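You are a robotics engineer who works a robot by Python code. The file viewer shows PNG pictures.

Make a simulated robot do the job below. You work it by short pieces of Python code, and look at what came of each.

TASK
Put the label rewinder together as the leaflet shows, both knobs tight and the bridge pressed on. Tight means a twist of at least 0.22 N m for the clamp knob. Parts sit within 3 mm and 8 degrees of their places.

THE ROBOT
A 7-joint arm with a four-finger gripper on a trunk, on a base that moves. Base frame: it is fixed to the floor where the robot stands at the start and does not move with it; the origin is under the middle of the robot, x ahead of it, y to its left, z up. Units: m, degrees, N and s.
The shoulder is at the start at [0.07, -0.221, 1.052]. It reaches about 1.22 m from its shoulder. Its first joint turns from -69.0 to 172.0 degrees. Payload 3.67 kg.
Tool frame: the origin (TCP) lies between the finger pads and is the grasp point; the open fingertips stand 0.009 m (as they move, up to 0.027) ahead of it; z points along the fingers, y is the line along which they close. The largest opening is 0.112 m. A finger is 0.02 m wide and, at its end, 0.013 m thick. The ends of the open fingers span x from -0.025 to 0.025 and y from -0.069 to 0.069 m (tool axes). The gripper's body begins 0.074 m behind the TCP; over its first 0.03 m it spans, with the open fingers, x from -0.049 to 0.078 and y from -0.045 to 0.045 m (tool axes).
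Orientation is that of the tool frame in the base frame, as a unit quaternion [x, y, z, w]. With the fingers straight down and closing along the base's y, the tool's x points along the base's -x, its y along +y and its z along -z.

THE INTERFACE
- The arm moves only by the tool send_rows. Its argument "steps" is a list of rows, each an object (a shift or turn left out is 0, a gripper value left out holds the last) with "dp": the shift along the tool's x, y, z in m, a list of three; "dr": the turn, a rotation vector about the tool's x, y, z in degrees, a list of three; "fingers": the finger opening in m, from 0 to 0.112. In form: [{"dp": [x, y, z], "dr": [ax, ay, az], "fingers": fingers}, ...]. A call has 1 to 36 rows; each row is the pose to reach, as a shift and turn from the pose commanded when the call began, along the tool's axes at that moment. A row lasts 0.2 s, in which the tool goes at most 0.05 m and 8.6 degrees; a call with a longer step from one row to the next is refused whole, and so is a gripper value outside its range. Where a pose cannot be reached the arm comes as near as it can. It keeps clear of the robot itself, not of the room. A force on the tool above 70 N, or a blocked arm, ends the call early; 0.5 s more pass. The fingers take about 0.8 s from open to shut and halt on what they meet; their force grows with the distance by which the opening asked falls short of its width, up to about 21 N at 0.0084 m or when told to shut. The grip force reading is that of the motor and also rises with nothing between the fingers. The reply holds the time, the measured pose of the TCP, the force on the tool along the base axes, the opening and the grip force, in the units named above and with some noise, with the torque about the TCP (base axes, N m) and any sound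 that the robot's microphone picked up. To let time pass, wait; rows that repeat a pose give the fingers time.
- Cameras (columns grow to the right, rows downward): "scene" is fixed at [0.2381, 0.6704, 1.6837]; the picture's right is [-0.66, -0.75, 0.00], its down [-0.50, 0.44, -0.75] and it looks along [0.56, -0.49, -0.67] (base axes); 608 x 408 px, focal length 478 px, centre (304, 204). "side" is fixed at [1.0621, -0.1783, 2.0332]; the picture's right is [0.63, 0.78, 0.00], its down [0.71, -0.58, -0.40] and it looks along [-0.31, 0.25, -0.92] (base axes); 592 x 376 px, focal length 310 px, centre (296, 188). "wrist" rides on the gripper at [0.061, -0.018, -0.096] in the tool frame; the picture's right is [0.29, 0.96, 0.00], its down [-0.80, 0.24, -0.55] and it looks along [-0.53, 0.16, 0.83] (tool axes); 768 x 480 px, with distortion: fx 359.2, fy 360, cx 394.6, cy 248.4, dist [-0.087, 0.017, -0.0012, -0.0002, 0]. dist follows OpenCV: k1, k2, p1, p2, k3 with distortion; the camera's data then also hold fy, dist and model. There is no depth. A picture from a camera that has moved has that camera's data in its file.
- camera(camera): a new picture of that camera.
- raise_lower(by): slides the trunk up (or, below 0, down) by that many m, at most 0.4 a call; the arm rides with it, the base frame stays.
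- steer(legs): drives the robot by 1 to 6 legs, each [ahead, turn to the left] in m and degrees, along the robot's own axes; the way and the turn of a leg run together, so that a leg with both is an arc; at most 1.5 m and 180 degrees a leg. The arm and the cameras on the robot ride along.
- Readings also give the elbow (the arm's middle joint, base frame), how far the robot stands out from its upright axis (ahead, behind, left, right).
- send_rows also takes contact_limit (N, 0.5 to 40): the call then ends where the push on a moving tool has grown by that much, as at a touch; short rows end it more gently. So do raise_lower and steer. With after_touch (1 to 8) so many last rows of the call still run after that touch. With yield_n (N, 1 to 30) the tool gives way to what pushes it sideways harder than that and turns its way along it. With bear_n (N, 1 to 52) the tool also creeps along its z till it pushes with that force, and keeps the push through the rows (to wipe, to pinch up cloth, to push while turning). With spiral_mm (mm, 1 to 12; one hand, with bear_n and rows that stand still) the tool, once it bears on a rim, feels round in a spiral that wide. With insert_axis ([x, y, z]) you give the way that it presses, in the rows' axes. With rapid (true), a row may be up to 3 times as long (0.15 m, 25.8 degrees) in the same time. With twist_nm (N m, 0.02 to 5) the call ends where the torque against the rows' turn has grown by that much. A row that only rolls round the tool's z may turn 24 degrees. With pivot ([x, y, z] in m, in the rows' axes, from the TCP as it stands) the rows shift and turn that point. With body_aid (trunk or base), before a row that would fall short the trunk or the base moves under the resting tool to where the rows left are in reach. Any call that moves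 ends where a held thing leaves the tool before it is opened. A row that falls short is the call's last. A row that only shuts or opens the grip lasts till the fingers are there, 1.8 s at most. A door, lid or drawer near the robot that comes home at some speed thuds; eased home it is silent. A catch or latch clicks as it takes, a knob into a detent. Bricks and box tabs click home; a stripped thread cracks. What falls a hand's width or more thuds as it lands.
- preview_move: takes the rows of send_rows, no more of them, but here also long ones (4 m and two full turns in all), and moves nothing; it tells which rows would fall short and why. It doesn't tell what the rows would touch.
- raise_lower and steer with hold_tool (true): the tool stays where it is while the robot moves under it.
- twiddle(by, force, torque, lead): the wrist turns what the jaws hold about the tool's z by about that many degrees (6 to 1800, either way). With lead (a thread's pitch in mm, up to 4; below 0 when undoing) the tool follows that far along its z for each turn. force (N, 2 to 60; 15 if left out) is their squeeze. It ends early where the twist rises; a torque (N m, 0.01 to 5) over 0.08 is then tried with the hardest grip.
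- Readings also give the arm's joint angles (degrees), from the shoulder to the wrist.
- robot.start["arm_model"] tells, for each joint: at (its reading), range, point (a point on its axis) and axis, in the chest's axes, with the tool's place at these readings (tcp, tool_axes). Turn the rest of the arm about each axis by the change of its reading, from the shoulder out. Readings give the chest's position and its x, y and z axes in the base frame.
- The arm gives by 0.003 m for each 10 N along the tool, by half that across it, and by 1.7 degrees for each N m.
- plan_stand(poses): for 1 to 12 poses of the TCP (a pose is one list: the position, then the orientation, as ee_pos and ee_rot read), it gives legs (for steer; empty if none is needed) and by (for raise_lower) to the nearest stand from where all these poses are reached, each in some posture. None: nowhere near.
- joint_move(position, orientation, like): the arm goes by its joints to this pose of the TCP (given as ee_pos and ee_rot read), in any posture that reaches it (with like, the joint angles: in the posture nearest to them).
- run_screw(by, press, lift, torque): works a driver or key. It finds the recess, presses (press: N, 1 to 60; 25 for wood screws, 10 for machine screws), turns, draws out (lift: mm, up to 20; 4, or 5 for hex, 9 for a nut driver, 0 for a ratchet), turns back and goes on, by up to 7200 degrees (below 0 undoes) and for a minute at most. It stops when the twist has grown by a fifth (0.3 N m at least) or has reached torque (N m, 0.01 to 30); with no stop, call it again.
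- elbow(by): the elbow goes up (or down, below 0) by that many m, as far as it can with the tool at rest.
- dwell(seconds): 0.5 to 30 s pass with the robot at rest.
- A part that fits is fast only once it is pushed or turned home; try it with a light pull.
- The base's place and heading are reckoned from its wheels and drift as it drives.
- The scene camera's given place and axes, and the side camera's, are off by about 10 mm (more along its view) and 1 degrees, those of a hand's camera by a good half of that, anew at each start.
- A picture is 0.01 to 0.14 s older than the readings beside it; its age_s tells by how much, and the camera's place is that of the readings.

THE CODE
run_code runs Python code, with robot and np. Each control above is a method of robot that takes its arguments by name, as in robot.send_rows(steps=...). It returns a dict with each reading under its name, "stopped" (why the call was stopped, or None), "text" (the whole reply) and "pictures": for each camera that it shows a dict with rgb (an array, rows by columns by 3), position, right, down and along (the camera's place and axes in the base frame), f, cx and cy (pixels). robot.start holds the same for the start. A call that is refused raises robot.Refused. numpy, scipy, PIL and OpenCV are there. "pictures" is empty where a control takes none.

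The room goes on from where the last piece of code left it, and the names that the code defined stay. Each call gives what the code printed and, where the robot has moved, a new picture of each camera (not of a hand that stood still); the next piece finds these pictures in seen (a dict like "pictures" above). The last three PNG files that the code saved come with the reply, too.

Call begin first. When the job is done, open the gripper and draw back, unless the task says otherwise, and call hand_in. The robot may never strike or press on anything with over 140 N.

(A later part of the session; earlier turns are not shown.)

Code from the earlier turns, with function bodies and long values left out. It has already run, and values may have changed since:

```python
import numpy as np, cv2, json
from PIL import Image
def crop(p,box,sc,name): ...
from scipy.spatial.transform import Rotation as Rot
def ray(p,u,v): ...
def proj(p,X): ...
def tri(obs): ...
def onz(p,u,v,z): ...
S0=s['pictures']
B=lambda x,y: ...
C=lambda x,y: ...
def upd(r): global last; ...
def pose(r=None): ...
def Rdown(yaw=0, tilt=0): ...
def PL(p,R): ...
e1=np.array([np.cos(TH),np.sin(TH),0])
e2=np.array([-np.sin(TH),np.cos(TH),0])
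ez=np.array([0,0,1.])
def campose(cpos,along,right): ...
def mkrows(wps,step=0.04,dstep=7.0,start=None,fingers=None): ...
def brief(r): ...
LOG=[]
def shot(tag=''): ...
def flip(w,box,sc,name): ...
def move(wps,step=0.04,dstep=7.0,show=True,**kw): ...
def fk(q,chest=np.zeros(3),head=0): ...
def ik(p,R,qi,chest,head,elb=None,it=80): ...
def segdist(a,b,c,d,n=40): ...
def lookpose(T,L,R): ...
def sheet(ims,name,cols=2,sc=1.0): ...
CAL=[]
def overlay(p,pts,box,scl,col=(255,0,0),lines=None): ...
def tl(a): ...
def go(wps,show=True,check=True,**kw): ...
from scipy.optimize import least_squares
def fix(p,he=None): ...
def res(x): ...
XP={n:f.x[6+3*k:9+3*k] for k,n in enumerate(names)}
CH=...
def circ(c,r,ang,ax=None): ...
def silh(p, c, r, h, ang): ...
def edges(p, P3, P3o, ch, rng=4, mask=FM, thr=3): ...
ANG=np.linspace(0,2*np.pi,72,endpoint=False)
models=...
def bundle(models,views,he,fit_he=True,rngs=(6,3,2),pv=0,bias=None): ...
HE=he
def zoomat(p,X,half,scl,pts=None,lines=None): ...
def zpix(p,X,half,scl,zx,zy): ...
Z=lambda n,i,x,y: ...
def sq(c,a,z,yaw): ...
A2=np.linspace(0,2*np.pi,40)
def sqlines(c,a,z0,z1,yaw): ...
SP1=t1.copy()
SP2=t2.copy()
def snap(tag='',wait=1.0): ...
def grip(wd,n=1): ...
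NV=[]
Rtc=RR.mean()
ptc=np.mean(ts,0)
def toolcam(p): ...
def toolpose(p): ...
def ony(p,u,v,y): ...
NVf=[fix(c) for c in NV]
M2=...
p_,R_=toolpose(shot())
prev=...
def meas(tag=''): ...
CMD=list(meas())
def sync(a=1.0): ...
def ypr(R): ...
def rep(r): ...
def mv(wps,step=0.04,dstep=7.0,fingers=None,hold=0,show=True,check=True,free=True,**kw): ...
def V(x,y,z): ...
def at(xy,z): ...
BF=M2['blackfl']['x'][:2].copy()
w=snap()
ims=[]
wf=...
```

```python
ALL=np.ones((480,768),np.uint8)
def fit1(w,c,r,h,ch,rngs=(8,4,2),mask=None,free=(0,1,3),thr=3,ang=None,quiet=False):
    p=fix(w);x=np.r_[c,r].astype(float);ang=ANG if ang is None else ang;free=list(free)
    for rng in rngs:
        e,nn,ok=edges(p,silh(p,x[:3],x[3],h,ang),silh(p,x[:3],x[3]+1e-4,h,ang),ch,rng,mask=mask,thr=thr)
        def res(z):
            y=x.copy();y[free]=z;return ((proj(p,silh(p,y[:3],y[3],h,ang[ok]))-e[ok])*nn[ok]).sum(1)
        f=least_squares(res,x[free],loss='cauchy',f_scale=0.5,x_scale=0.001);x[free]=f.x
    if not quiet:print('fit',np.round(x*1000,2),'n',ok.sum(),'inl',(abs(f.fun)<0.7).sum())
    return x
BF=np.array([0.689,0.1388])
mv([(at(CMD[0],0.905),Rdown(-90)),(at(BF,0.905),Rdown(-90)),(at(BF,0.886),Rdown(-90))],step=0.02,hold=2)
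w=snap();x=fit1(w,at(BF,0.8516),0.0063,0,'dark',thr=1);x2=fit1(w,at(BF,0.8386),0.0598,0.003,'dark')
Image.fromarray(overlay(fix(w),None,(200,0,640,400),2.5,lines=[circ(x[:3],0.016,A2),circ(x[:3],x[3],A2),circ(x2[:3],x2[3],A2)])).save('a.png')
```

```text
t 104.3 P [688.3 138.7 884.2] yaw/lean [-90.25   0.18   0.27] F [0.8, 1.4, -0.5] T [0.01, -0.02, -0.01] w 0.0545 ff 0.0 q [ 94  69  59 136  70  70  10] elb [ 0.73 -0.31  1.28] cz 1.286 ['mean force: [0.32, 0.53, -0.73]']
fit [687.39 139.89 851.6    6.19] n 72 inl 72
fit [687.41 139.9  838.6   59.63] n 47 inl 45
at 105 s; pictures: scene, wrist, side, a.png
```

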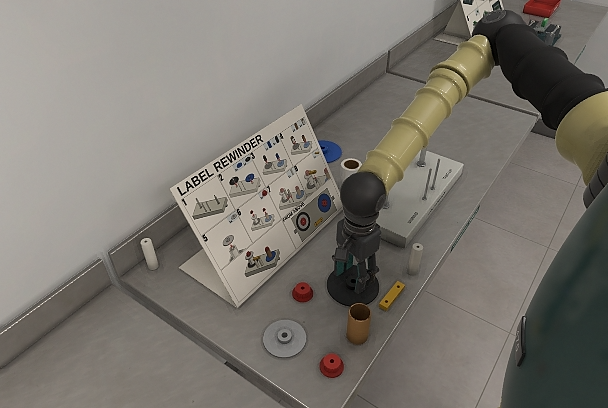

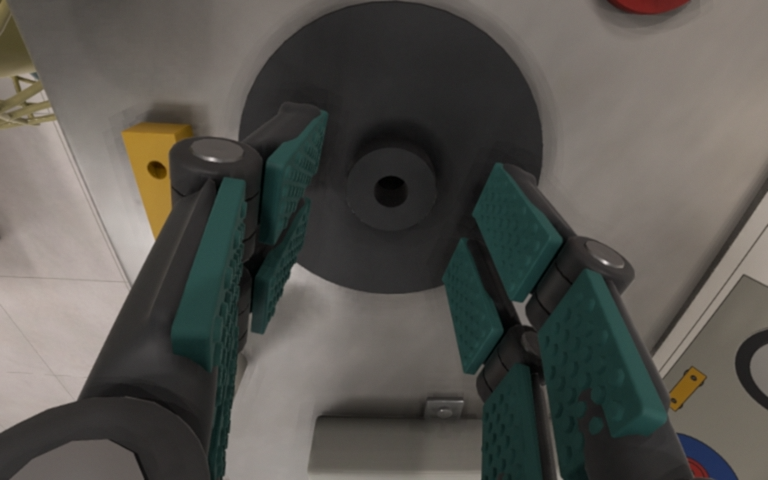

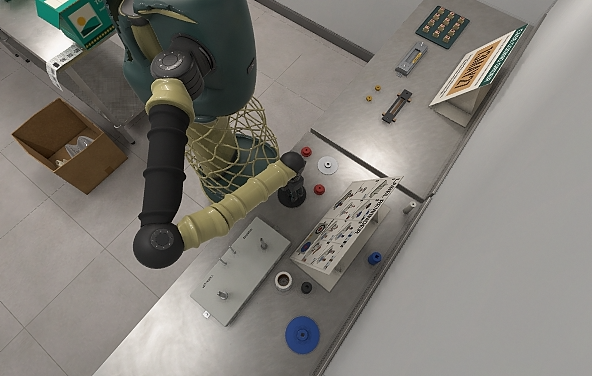

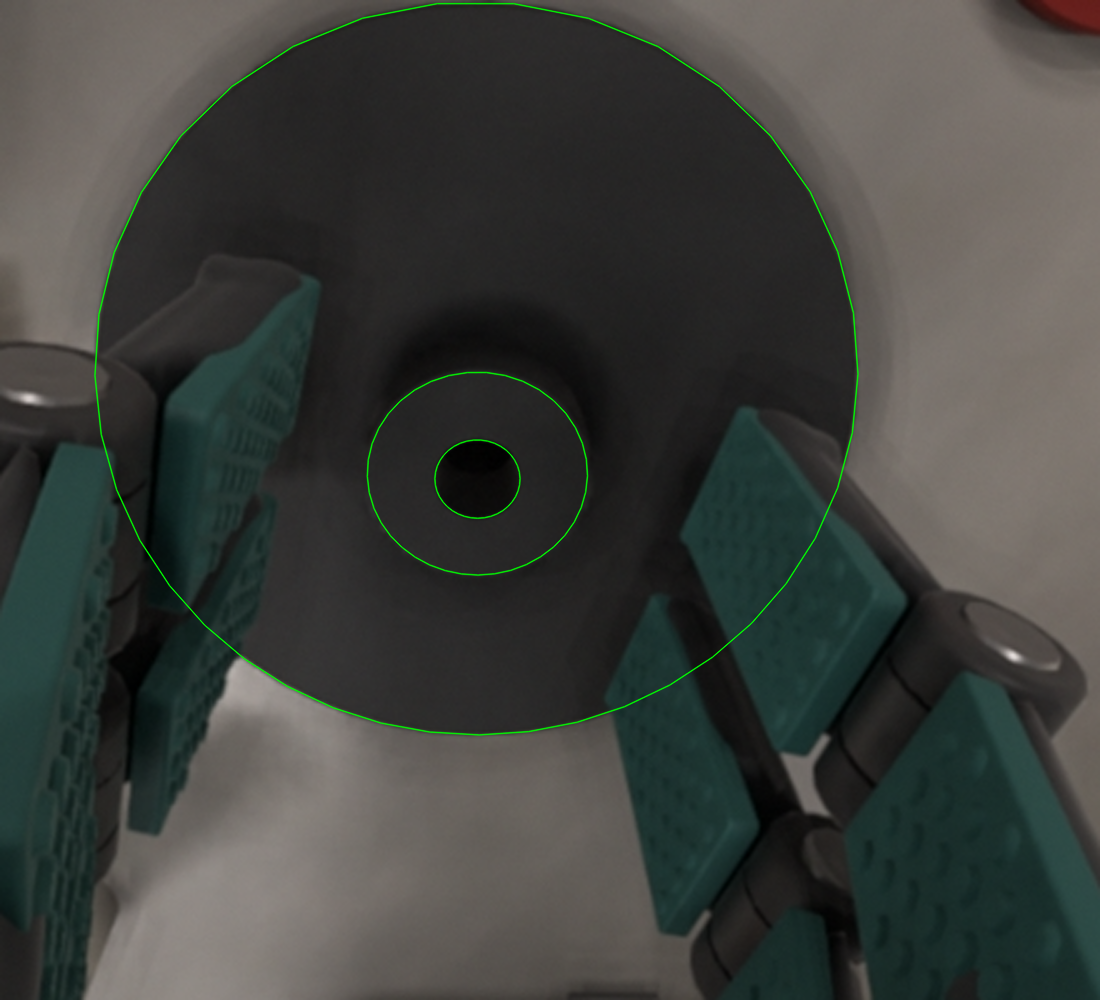

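```python
BF=x[:2].copy()
grip(0.044)
r=mv((at(BF,0.859),Rdown(-90)),step=0.002,contact_limit=3)
r=upd(robot.dwell(seconds=0.5));rep(r)
```

```text
t 108.9 P [688.5 139.3 865.6] yaw/lean [-90.16   0.12   0.12] F [0.3, -0.7, 1.6] T [-0.05, 0.03, 0.02] w 0.0443 ff 0.1 q [ 92  68  58 135  68  68  11] elb [ 0.73 -0.3   1.28] cz 1.286 ["stopped in row 12: the force on the tool changed by as much as was asked; the commanded pose now lies on the row's line, as far along as the tool got"]
t 109.4 P [688.5 139.3 865.6] yaw/lean [-90.17   0.12   0.13] F [0.9, 0.1, 1.2] T [-0.03, 0.03, 0.01] w 0.0443 ff 0.1 q [ 92  68  58 135  68  68  11] elb [ 0.73 -0.3   1.28] cz 1.286 ['mean force: [0.32, 0.79, 1.24]']
at 109 s; pictures: scene, wrist, side
```

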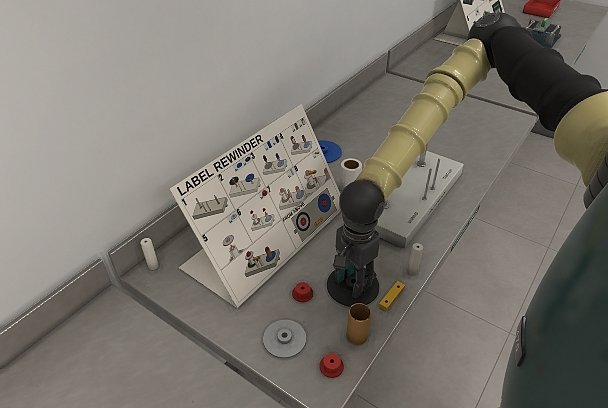

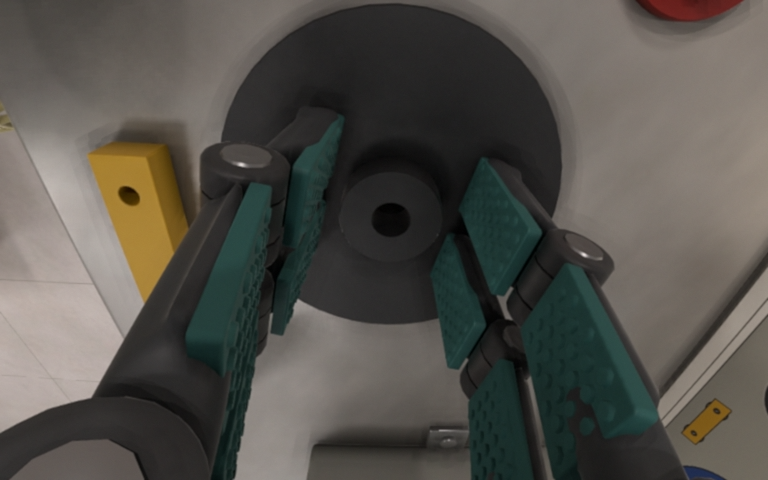

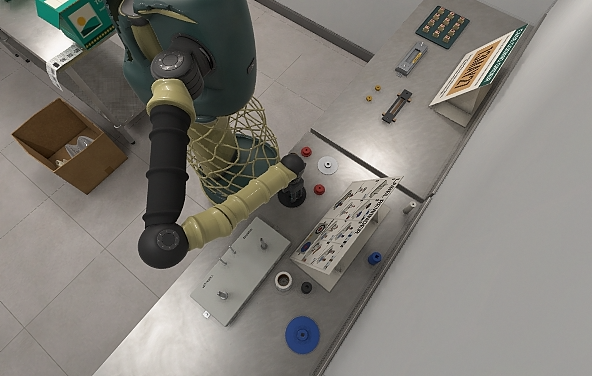

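```python
mv((at(BF,0.868),Rdown(-90)),hold=1)
r=grip(0.0);rep(r)
mv((at(BF,0.90),Rdown(-90)),step=0.01,hold=2)
def inhand(w,c,r,h,ch,**kw):
    # fit in a frame that is the tool frame turned so that z is up (x,-y,-z)
    q=dict(w);F=np.diag([1,-1,-1.]);q['position']=F@ptc;q['right'],q['down'],q['along']=(F@Rtc.as_matrix()).T
    return fit1(q,c,r,h,ch,**kw),fix(q)
w=snap()
a,q=inhand(w,V(0,0,0.8516-0.868),0.0062,0,'dark',thr=1)
b,q=inhand(w,V(0,0,0.8386-0.868),0.0597,0.003,'dark',free=(0,1,2))
Image.fromarray(overlay(q,None,(200,0,640,400),2.5,lines=[circ(a[:3],0.016,A2),circ(a[:3],a[3],A2),circ(b[:3],b[3],A2)])).save('a.png')
```

```text
t 109.9 P [686.5 140.7 867.8] yaw/lean [-89.68  -0.24  -0.17] F [0.9, 0.1, 1.0] T [-0.03, 0.0, -0.01] w 0.0443 ff 0.1 q [ 92  68  58 135  69  69  10] elb [ 0.74 -0.3   1.27] cz 1.286 []
t 110.8 P [686.  141.1 868. ] yaw/lean [-89.68  -0.29  -0.12] F [0.6, -0.7, 0.4] T [0.01, 0.01, 0.0] w 0.0313 ff 20.8 q [ 92  68  58 135  69  69  10] elb [ 0.74 -0.3   1.27] cz 1.286 ['mean force: [0.42, -0.26, 0.8]']
t 112.1 P [686.5 139.7 899.9] yaw/lean [-89.68  -0.28  -0.09] F [0.3, -0.3, -1.2] T [-0.01, 0.01, 0.03] w 0.0313 ff 20.8 q [ 96  69  59 136  72  71   9] elb [ 0.73 -0.31  1.29] cz 1.286 ['mean force: [0.11, 0.18, -0.47]']
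fit [ -0.5   -0.07 -16.4    6.31] n 72 inl 72
fit [ -0.11   0.01 -28.47  59.7 ] n 48 inl 44
at 113 s; pictures: scene, wrist, side, a.png
```

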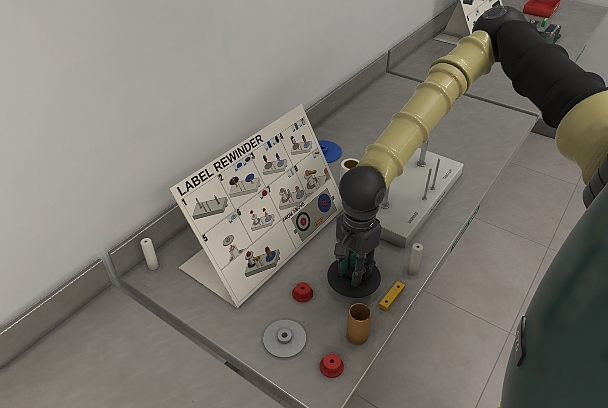

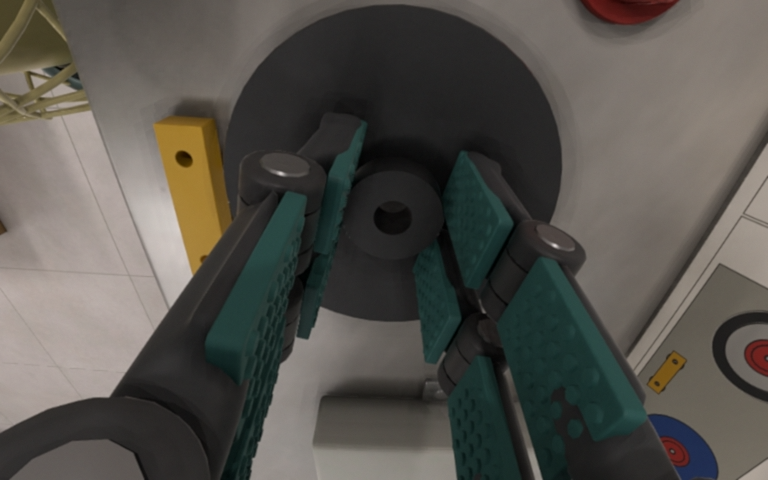

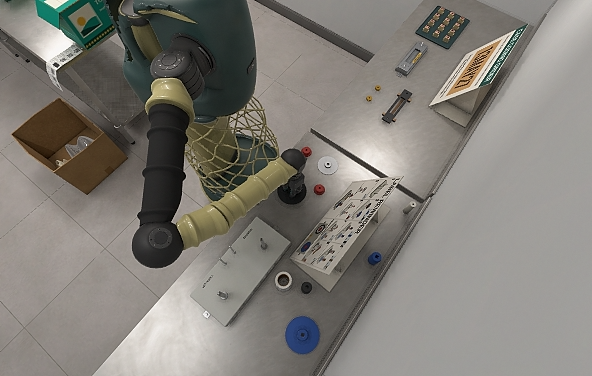

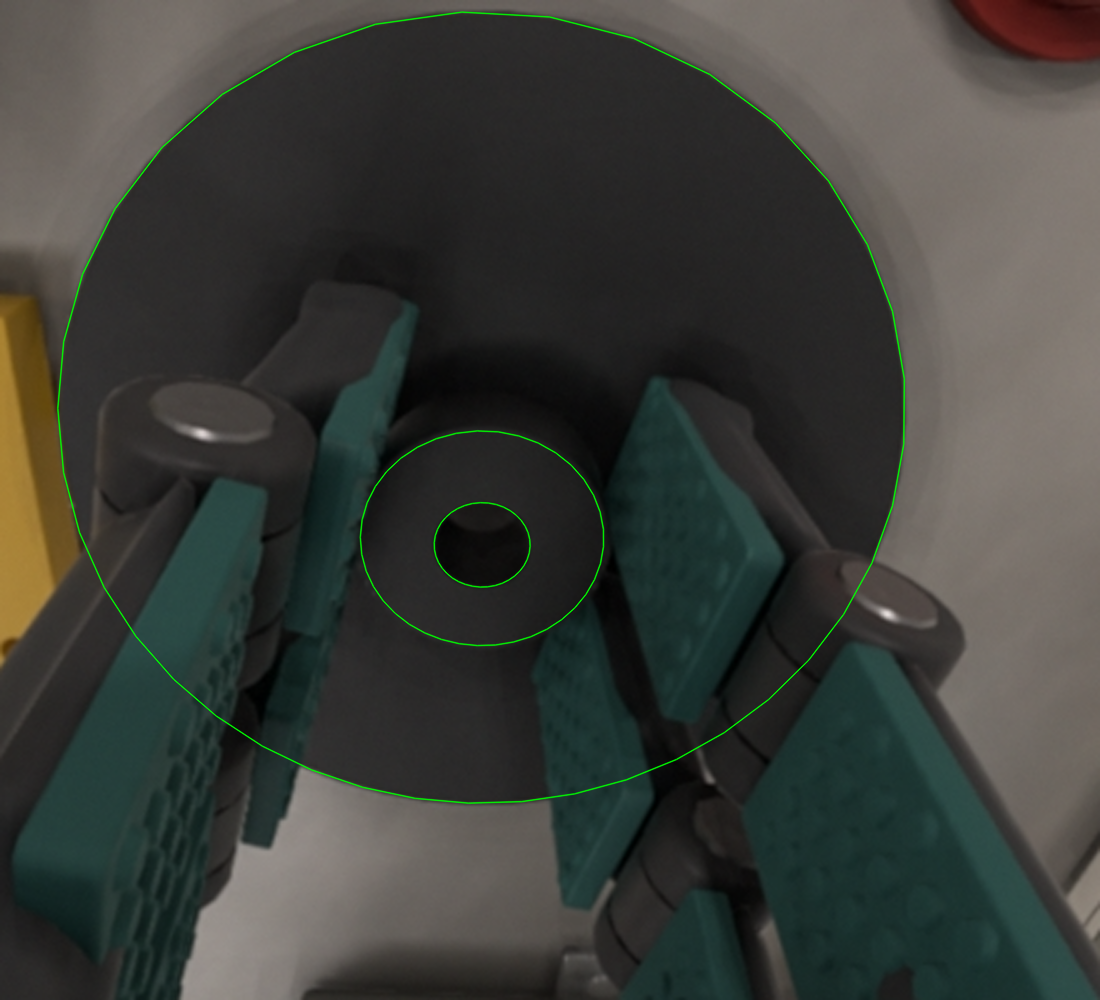

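```python
mv([(V(0.735,0.12,0.95),Rdown(-90)),(V(0.75,0.10,1.05),Rdown(-90)),(at(SP1,1.05),Rdown(-90))],step=0.03,hold=1)
def aim(p,R,tol=0.0006,n=6,atol=0.35):
    for i in range(n):
        mv((p,R),step=0.01,hold=2,show=False,check=False,free=False)
        pm,Rm=sync(0.25);e=pm-p;ea=np.degrees((R.inv()*Rm).magnitude())
        if np.linalg.norm(e[:2])<tol and ea<atol:break
    print('aim tries',i+1,'err',np.round(e*1000,1),round(ea,2));return e
aim(at(SP1,1.03),Rdown(-90),tol=0.001)
r=mv((at(SP1,0.995),Rdown(-90)),step=0.003,contact_limit=5)
```

```text
t 116.6 P [ 801.1  -85.1 1050.3] yaw/lean [-89.95   0.01   0.07] F [0.1, 0.4, -0.1] T [0.04, 0.0, 0.0] w 0.0313 ff 20.7 q [115 100  66 128  87  93 -31] elb [ 0.52 -0.48  1.25] cz 1.2887 []
aim tries 3 err [ 0.9 -0.1  0.3] 0.07
t 122.1 P [799.6 -87.2 995.6] yaw/lean [-89.98   0.2    0.1 ] F [2.1, 2.2, -0.1] T [0.04, -0.08, 0.04] w 0.0313 ff 20.8 q [112 100  61 128  83  86 -31] elb [ 0.52 -0.48  1.25] cz 1.2887 []
at 122 s; pictures: scene, wrist, side
```

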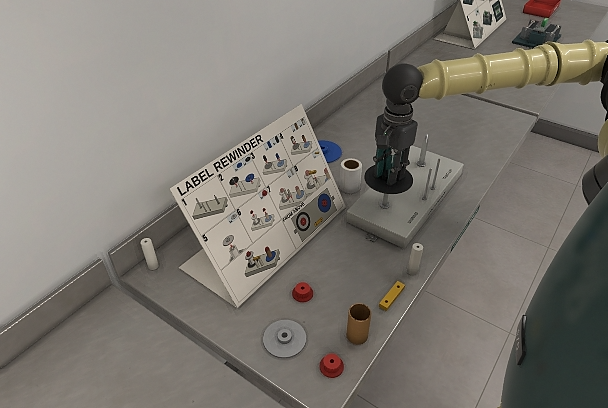

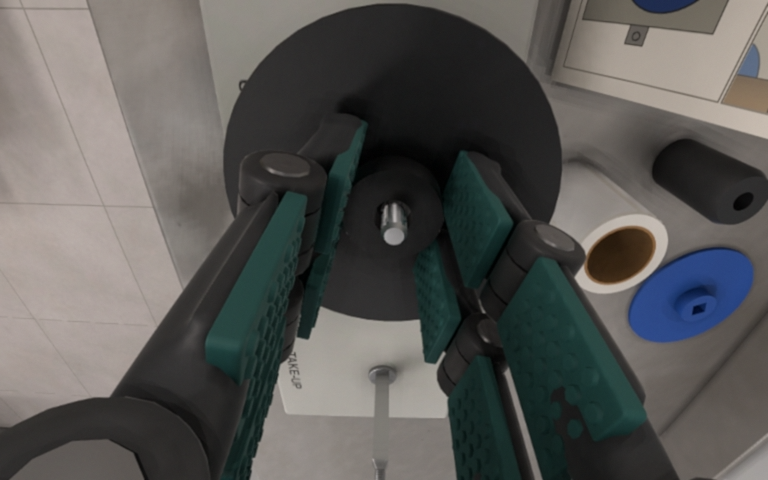

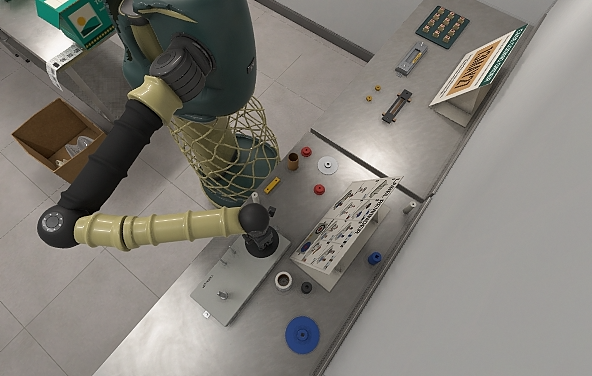

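```python
r=mv((at(SP1,0.921),Rdown(-90)),step=0.004,contact_limit=7)
if not r['stopped']:
    r=grip(0.05,2);rep(r)
    mv((at(SP1,1.05),Rdown(-90)),step=0.03,hold=1)
    w=snap();x=fit1(w,at(SP1,0.8815),0.0597,0.003,'dark',free=(0,1,2))
```

```text
t 126.2 P [800.8 -87.6 921.2] yaw/lean [-89.95   0.08   0.11] F [1.1, 4.6, -0.2] T [0.07, -0.01, 0.0] w 0.0307 ff 21.1 q [108  98  54 126  78  77 -30] elb [ 0.53 -0.47  1.25] cz 1.2887 []
t 127.4 P [801.1 -87.3 921.7] yaw/lean [-90.04  -0.04  -0.  ] F [-0.6, 0.7, -0.8] T [-0.02, -0.01, 0.01] w 0.0506 ff 0.1 q [108  98  54 126  78  77 -30] elb [ 0.53 -0.47  1.25] cz 1.2887 ['mean force: [0.35, 0.44, -0.41]']
t 129.0 P [ 799.2  -86.8 1051.4] yaw/lean [-90.08   0.03   0.08] F [-0.3, 0.3, 0.1] T [-0.03, 0.02, 0.02] w 0.0506 ff 0.0 q [116 100  65 129  87  93 -31] elb [ 0.52 -0.48  1.25] cz 1.2887 []
fit [800.5  -85.47 883.42  59.7 ] n 66 inl 64
at 130 s; pictures: scene, wrist, side
```

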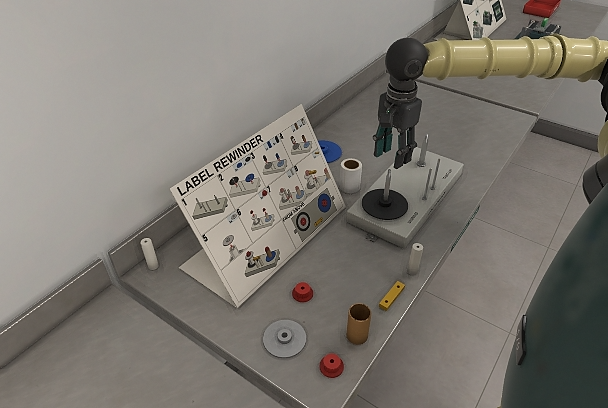

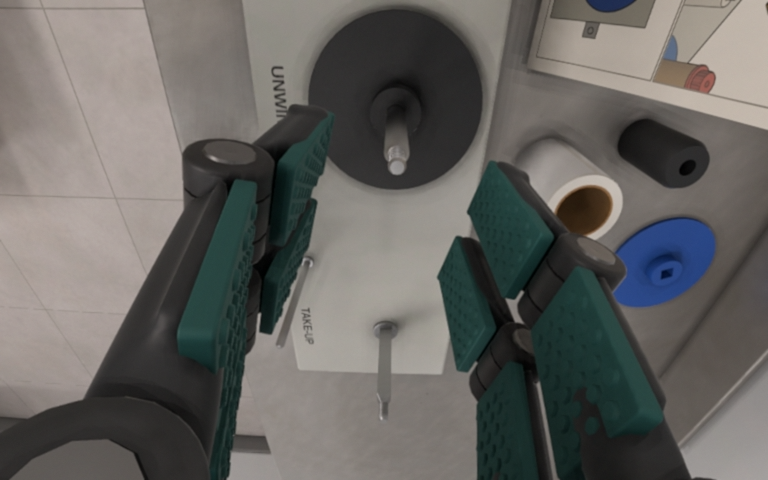

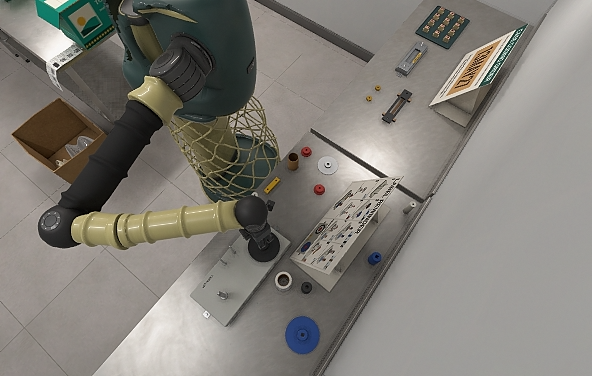

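```python
TF=np.stack([e1,e2,ez],1)
CF=[fix(c) for c in CAL]
for i,uvs in {8:[(505,0),(620,150),(725,265)],9:[(385,478),(480,405),(545,350)],0:[(220,440),(400,446),(530,446)],6:[(68,10),(100,100),(215,385)]}.items():
    print(i,[onz(CF[i],u,v,0.836)@TF for u,v in uvs])
def ond(p,u,v,dd):
    o,d=ray(p,u,v);return o+d*(dd-o@e1)/(d@e1)
print('lf_BR',onz(CF[9],471,66,0.839)@TF,onz(CF[8],270,140,0.839)@TF,'base corner',onz(CF[9],574,214,0.838)@TF,onz(CF[8],403,26,0.838)@TF)
sheet([CAL[8]['rgb'],CAL[9]['rgb'],CAL[6]['rgb'],CAL[7]['rgb']],'a.png',2,1.3)
# look behind the leaflet from the right end
mv([(V(0.93,-0.2,1.12),Rdown(-150)),(V(1.03,-0.17,1.12),Rdown(-250))],step=0.04,fingers=0.112,hold=1)
BK=[snap('back')]
```

```text
8 [array([ 1.1671, -0.2909,  0.836 ]), array([ 1.1621, -0.5137,  0.836 ]), array([ 1.189 , -0.7394,  0.836 ])]
9 [array([ 1.1618, -0.628 ,  0.836 ]), array([ 1.1659, -0.4683,  0.836 ]), array([ 1.1657, -0.3627,  0.836 ])]
0 [array([ 1.1629, -0.6454,  0.836 ]), array([ 1.1569, -0.3599,  0.836 ]), array([ 1.1552, -0.15  ,  0.836 ])]
6 [array([ 1.1619, -0.554 ,  0.836 ]), array([ 1.16  , -0.4894,  0.836 ]), array([ 1.1454, -0.1087,  0.836 ])]
lf_BR [ 0.8608 -0.233   0.839 ] [ 0.8643 -0.2369  0.839 ] base corner [ 1.0517 -0.2396  0.838 ] [ 1.0514 -0.2402  0.838 ]
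t 135.9 P [1028.4 -168.4 1119.5] yaw/lean [110.24  -0.22  -0.03] F [0.2, -0.7, -0.8] T [-0.01, 0.0, -0.01] w 0.1115 ff 0.0 q [121  86  64  94  92  95 108] elb [ 0.62 -0.42  1.31] cz 1.29 []
at 137 s; pictures: scene, wrist, side, a.png
```

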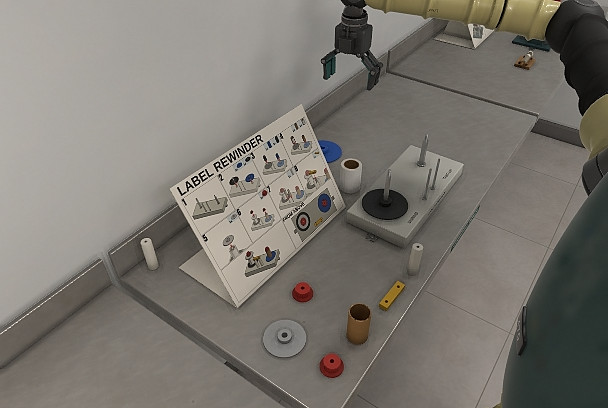

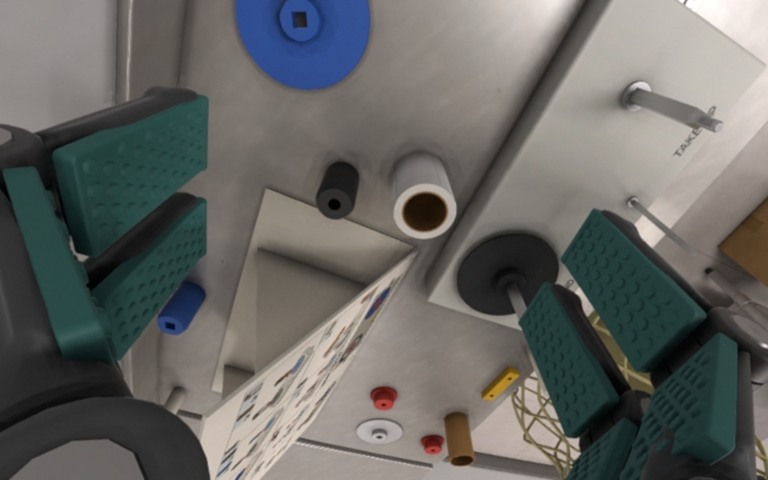

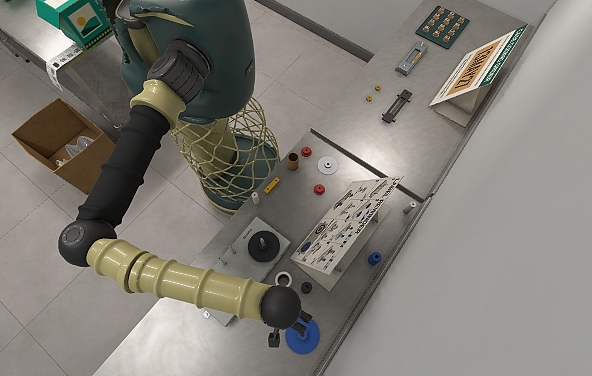

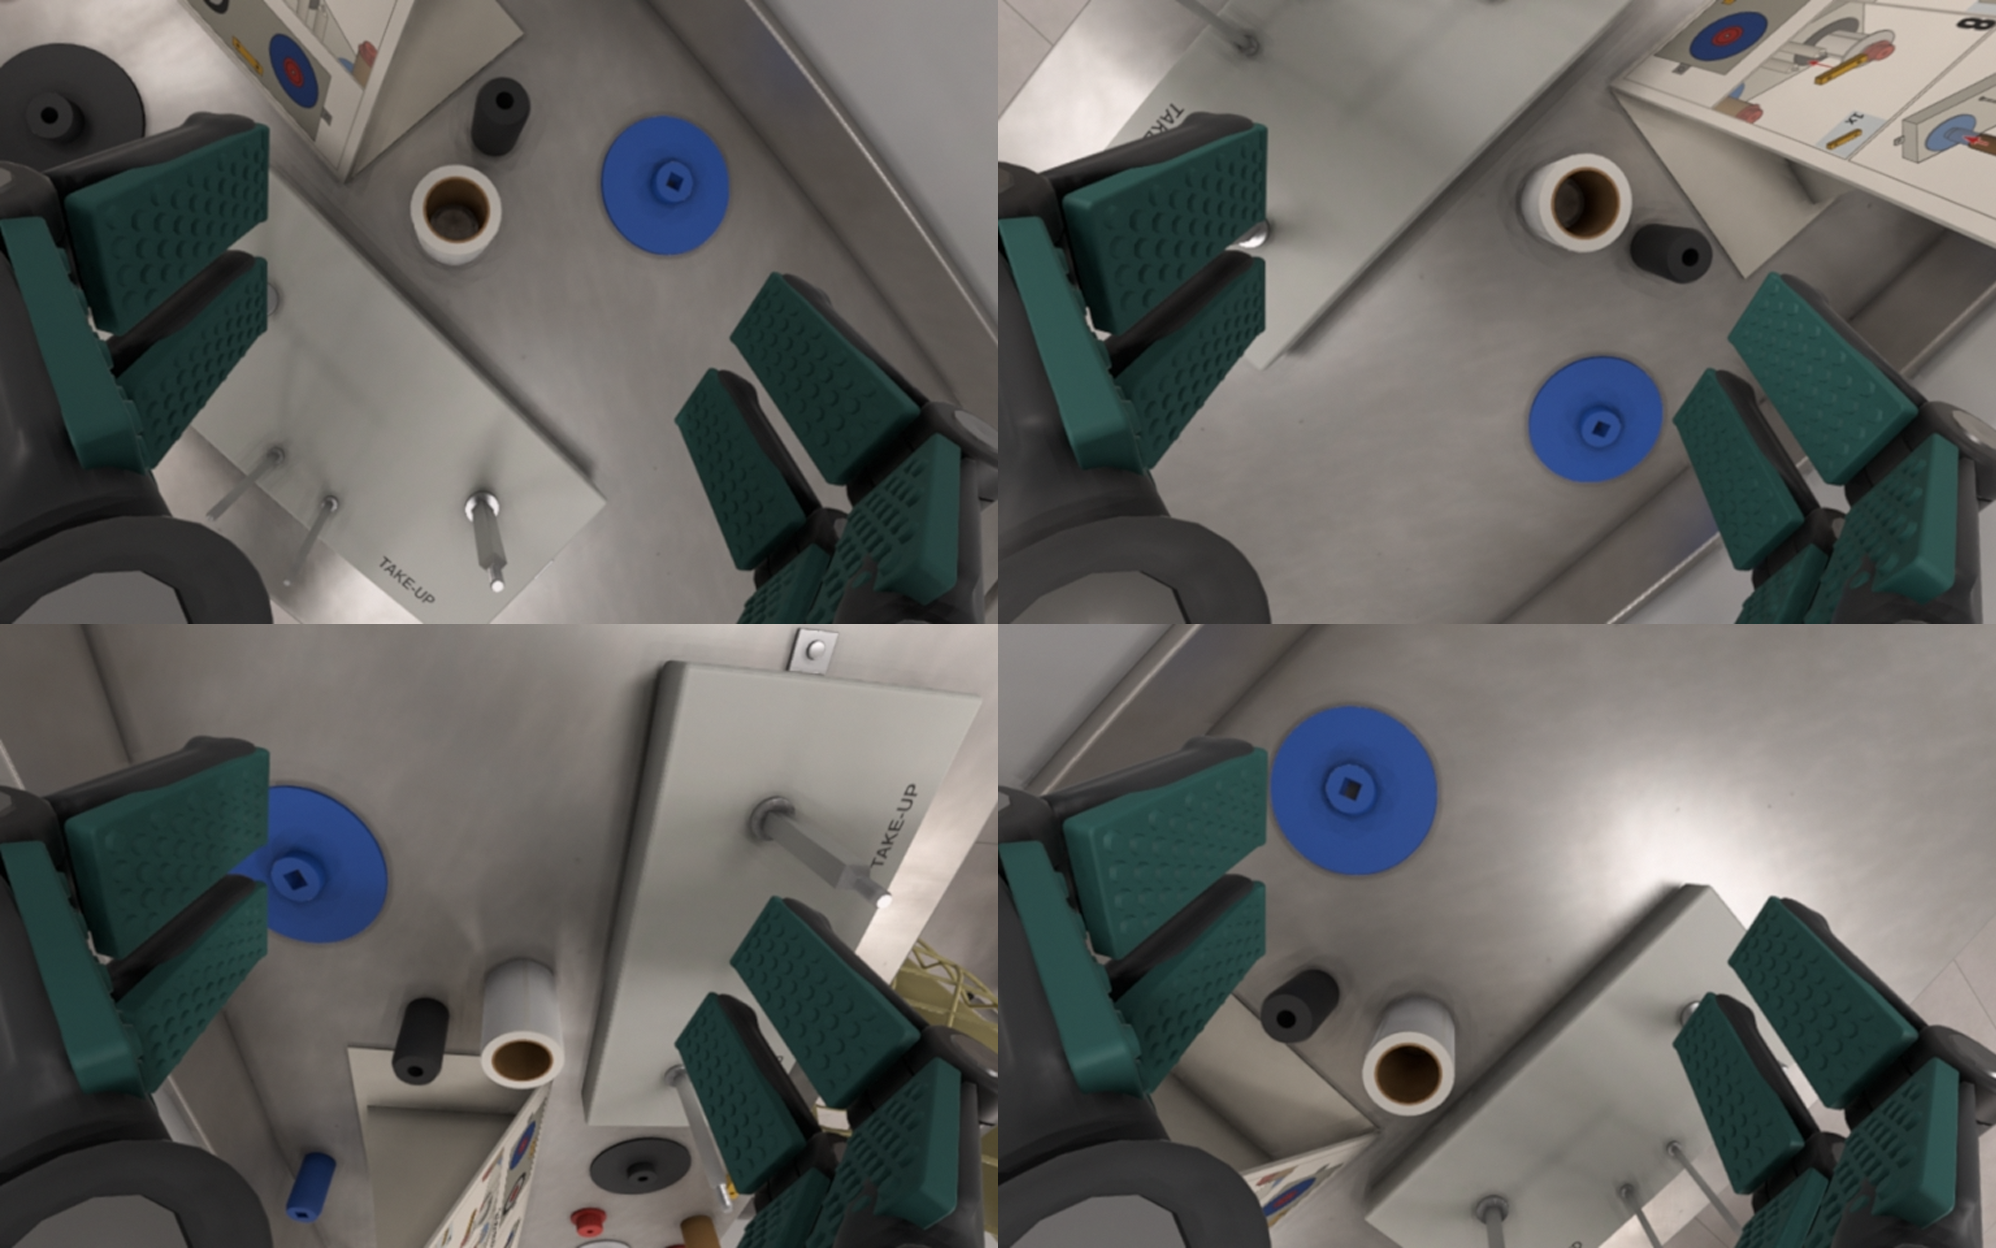

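```python
def sqpts(c,a,yaw,n=7,grow=0):
    o=[];t=np.linspace(-0.3,0.3,n)*a
    for k in range(4):
        an=np.radians(yaw+90*k);u=V(np.cos(an),np.sin(an),0);v=V(-np.sin(an),np.cos(an),0)
        o.append(np.array(c)+(a/2+grow)*u+t[:,None]*v)
    return o
def fitsq(p,c,a,yaw,ch='dark',rngs=(4,2,2),thr=1.0,quiet=False):
    x=np.r_[c[0],c[1],a,yaw/1000.]
    for rng in rngs:
        S=sqpts(V(x[0],x[1],c[2]),x[2],x[3]*1000);So=sqpts(V(x[0],x[1],c[2]),x[2],x[3]*1000,grow=1e-4)
        E=[edges(p,S[k],So[k],ch,rng,mask=None,thr=thr) for k in range(4)]
        e=np.vstack([i[0] for i in E]);nn=np.vstack([i[1] for i in E]);ok=np.concatenate([i[2] for i in E])
        res=lambda z:((proj(p,np.vstack(sqpts(V(z[0],z[1],c[2]),z[2],z[3]*1000)))-e)*nn).sum(1)[ok]
        f=least_squares(res,x,loss='cauchy',f_scale=0.4,x_scale=0.001);x=f.x
    if not quiet:print('square',np.round(x*1000,2),'n',ok.sum(),'rms',round(f.fun.std(),2))
    return x[:2],x[2],x[3]*1000
CH['bdark']=lambda a:-a[...,2]
UF=models['bluefl']['x'][:2].copy()
w=BK[0];wf=fix(w)
cs=[onz(wf,u,v,0.852) for u,v in[(292,12),(307,12),(307,27),(293,28)]];print(cs);y0=np.degrees(np.arctan2(*(cs[1]-cs[0]+cs[2]-cs[3])[1::-1]))%90;print(y0)
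for p_ in (wf,CF[6],CF[7],CF[8],CF[9]): fitsq(p_,at(UF,0.852),0.0126,y0,'bdark')
mv([(at(UF,1.02),Rdown(-257))],step=0.04,fingers=0.055,hold=1)
w=snap();c,a,yw=fitsq(fix(w),at(UF,0.852),0.0126,y0,'bdark');fit1(w,at(UF,0.8393),0.0597,0.003,'blue')
```

```text
[array([ 1.1318, -0.1657,  0.852 ]), array([ 1.1214, -0.1732,  0.852 ]), array([ 1.1156, -0.1633,  0.852 ]), array([ 1.1251, -0.1555,  0.852 ])]
37.18936184894275
square [1124.17 -164.43   12.13   36.56] n 28 rms 0.15
square [1124.38 -164.47   12.4    36.03] n 28 rms 0.06
square [1124.14 -164.84   12.35   36.13] n 28 rms 0.09
square [1124.46 -164.66   12.28   36.28] n 28 rms 0.07
square [1125.01 -165.48   12.32   35.76] n 28 rms 0.06
t 139.0 P [1124.8 -162.9 1021.8] yaw/lean [103.09  -0.03  -0.17] F [0.0, 0.3, -0.1] T [0.03, 0.0, -0.03] w 0.0546 ff 0.1 q [110  75  60  78  96  81 107] elb [ 0.69 -0.35  1.32] cz 1.2873 []
square [1123.57 -164.97   12.27   35.64] n 28 rms 0.15
fit [1123.56 -164.95  839.3    59.53] n 67 inl 67
at 140 s; pictures: scene, wrist, side
```

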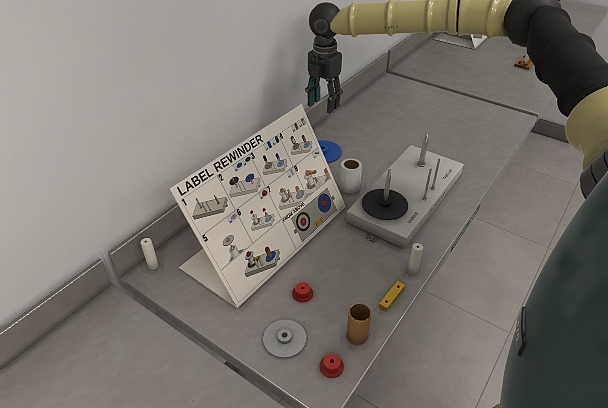

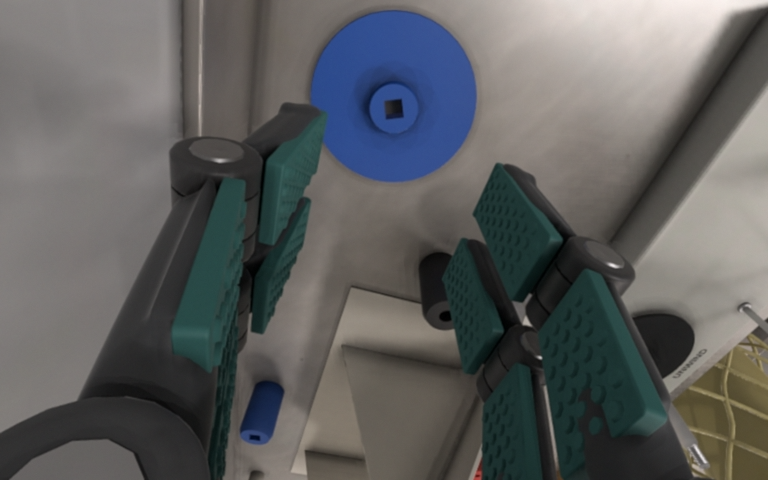

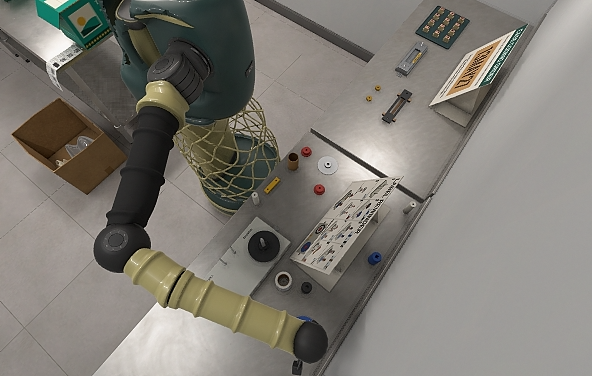

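```python
Rg=Rdown(-257)
mv((at(UF,0.888),Rg),step=0.025,hold=2)
w=snap();x=fit1(w,at(UF,0.8393),0.0597,0.003,'blue')
assert np.linalg.norm(x[:2]-UF)<0.003
UF=x[:2].copy();grip(0.044)
r=mv((at(UF,0.868),Rg),step=0.003,contact_limit=3,hold=1)
if r['stopped']: mv((at(UF,CMD[0][2]+0.002),Rg))
r=grip(0.0);pg,Rgm=rep(r)
mv((at(UF,0.90),Rg),step=0.01,hold=2)
w=snap()
b,q=inhand(w,V(0,0,0.8393-pg[2]),0.0597,0.003,'blue',free=(0,1,2))
# hand frame (x,-y,-z): its x axis points at world angle yaw+180
c,a,yh=fitsq(q,V(0,0,b[2]+0.013),0.0125,(36-(103+180))%90,'bdark')
Image.fromarray(overlay(q,None,(200,0,640,400),2.5,lines=[sq(c,a,b[2]+0.013,yh),circ(b[:3],b[3],A2)])).save('a.png')
```

```text
t 142.3 P [1123.4 -164.5  888.7] yaw/lean [103.1    0.02  -0.18] F [0.0, 0.1, -0.3] T [0.0, 0.01, -0.01] w 0.0546 ff 0.1 q [ 99  73  58  75  98  68 106] elb [ 0.71 -0.34  1.3 ] cz 1.288 ['mean force: [0.02, -0.01, -0.04]']
fit [1125.   -164.67  839.3    59.86] n 49 inl 48
t 145.7 P [1124.  -164.7  867.6] yaw/lean [103.04  -0.11  -0.15] F [-0.6, -1.5, -0.4] T [-0.03, 0.01, 0.03] w 0.0439 ff 0.1 q [ 97  72  57  73 100  66 105] elb [ 0.72 -0.33  1.29] cz 1.288 []
t 146.3 P [1124.6 -164.9  867.6] yaw/lean [102.81  -0.04  -0.11] F [-0.2, 0.4, -0.4] T [-0.05, 0.01, 0.0] w 0.0319 ff 20.5 q [ 97  72  57  73 100  66 106] elb [ 0.72 -0.33  1.29] cz 1.288 ['mean force: [-0.34, -0.38, 0.36]']
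t 147.6 P [1124.8 -166.   899.8] yaw/lean [102.7   -0.12  -0.05] F [-0.4, -0.7, -0.4] T [0.01, -0.02, -0.01] w 0.0319 ff 20.9 q [100  73  58  74  99  69 106] elb [ 0.71 -0.34  1.3 ] cz 1.2881 ['mean force: [-0.41, 0.23, -0.47]']
fit [ -1.02   0.05 -28.08  59.7 ] n 48 inl 48
square [-0.77  0.18 12.63 23.74] n 28 rms 0.11
at 149 s; pictures: scene, wrist, side, a.png
```

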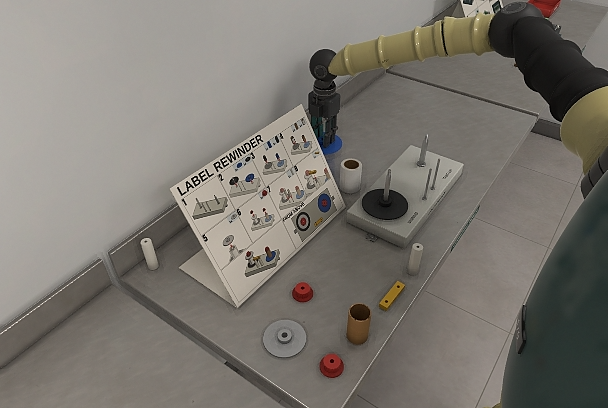

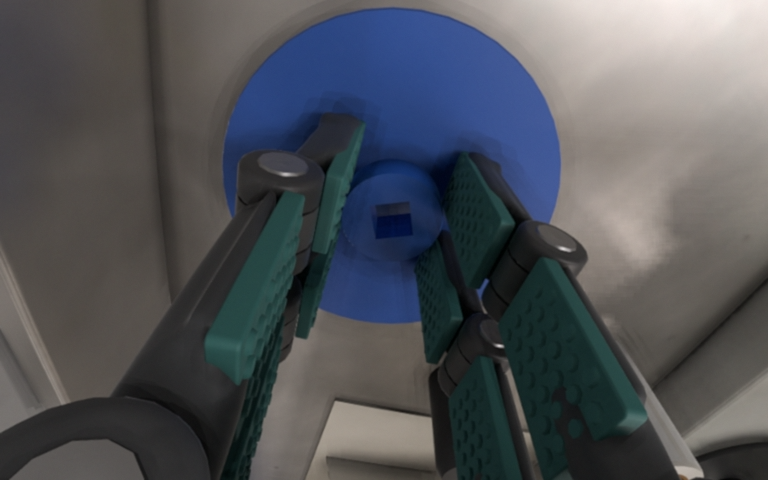

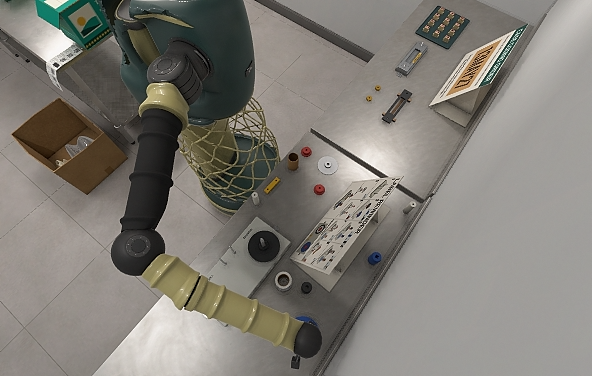

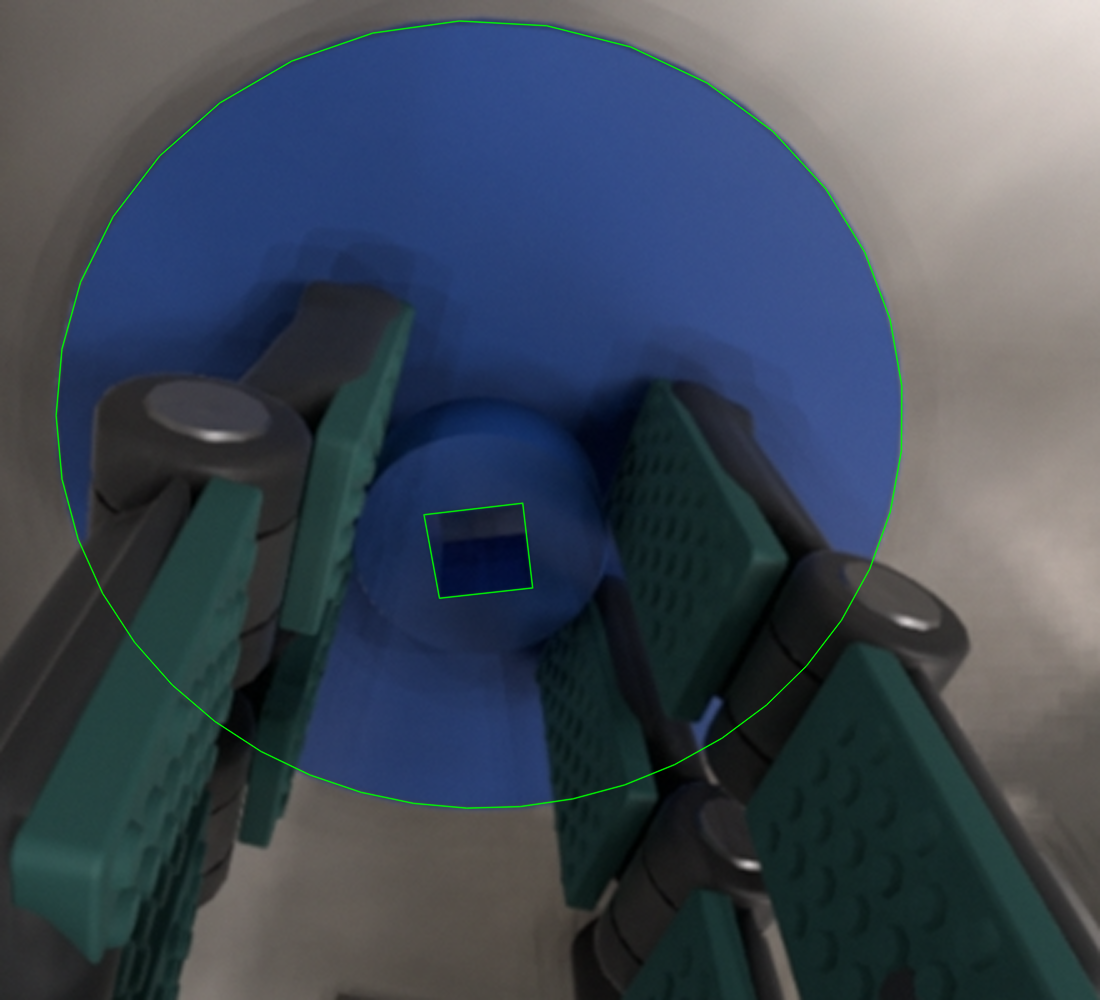

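```python
Rp=Rdown(13.9-23.5-180)
off=V(-0.0009,-0.0001,0)   # part axis in tool frame
tp=SP2-Rp.apply(off)
mv([(at(UF,1.04),Rg),(at(tp,1.04),Rp)],step=0.03,hold=1)
aim(at(tp,1.016),Rp,tol=0.001)
r=mv((at(tp,0.978),Rp),step=0.003,contact_limit=5)
```

```text
t 153.2 P [ 853.1 -299.3 1035.2] yaw/lean [170.45   0.08   0.12] F [0.4, -0.2, -0.8] T [0.02, -0.01, -0.04] w 0.0319 ff 20.5 q [113 112  73 113  83  96  41] elb [ 0.42 -0.51  1.21] cz 1.2872 []
aim tries 1 err [ 0.8 -0.2 -0.8] 0.27
t 158.0 P [ 853.2 -298.9  976.9] yaw/lean [170.32   0.09   0.14] F [-0.4, -0.6, -0.7] T [-0.07, 0.01, 0.02] w 0.0319 ff 20.9 q [112 113  67 113  81  90  41] elb [ 0.42 -0.51  1.21] cz 1.2865 []
at 158 s; pictures: scene, wrist, side
```

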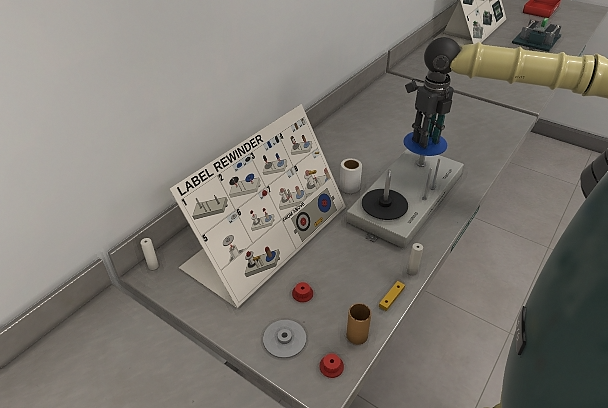

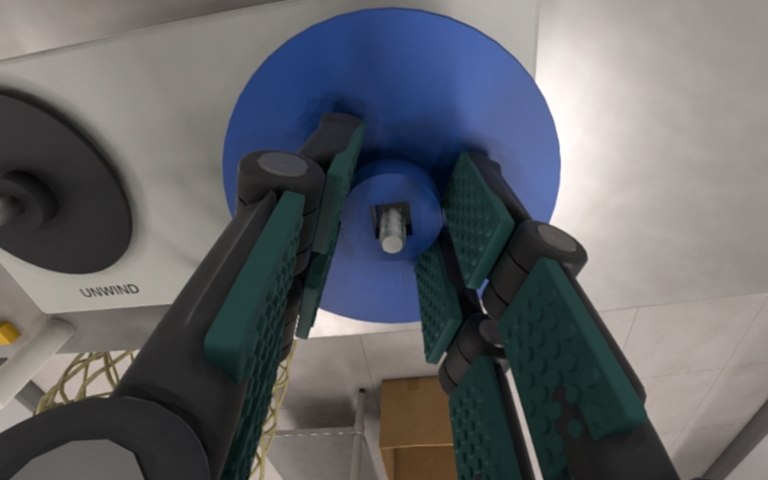

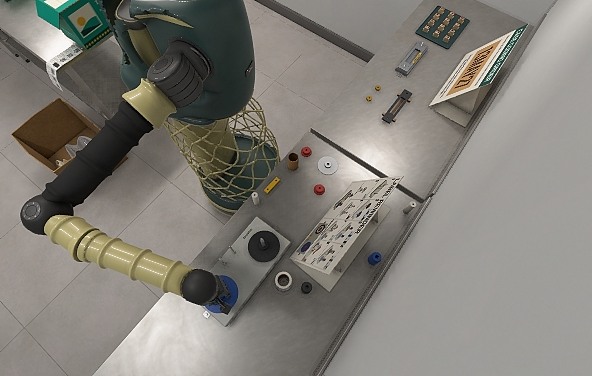

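```python
r=mv((at(tp,0.92),Rp),step=0.004,contact_limit=7)
if not r['stopped']:
    r=mv((at(tp,0.9065),Rp),step=0.0015,contact_limit=4)
    if CMD[0][2]<0.916:
        r=grip(0.05,2);rep(r)
        mv((at(tp,1.05),Rp),step=0.03,hold=1)
        w=snap();x=fit1(w,at(SP2,0.883),0.0597,0.003,'blue',free=(0,1,2))
```

```text
t 161.4 P [ 853.7 -299.1  921.9] yaw/lean [170.31   0.12   0.12] F [-1.4, -0.4, 0.0] T [-0.02, 0.11, -0.03] w 0.0319 ff 21.4 q [111 112  61 112  79  84  42] elb [ 0.42 -0.51  1.21] cz 1.2865 []
t 162.6 P [ 853.8 -299.8  919.1] yaw/lean [170.43   0.06   0.06] F [-0.1, 0.0, -0.9] T [-0.02, -0.01, 0.03] w 0.0319 ff 20.8 q [111 112  60 111  79  83  41] elb [ 0.42 -0.51  1.21] cz 1.2871 ["stopped in row 4: the force on the tool changed by as much as was asked; the commanded pose now lies on the row's line, as far along as the tool got"]
at 163 s; pictures: scene, wrist, side
```

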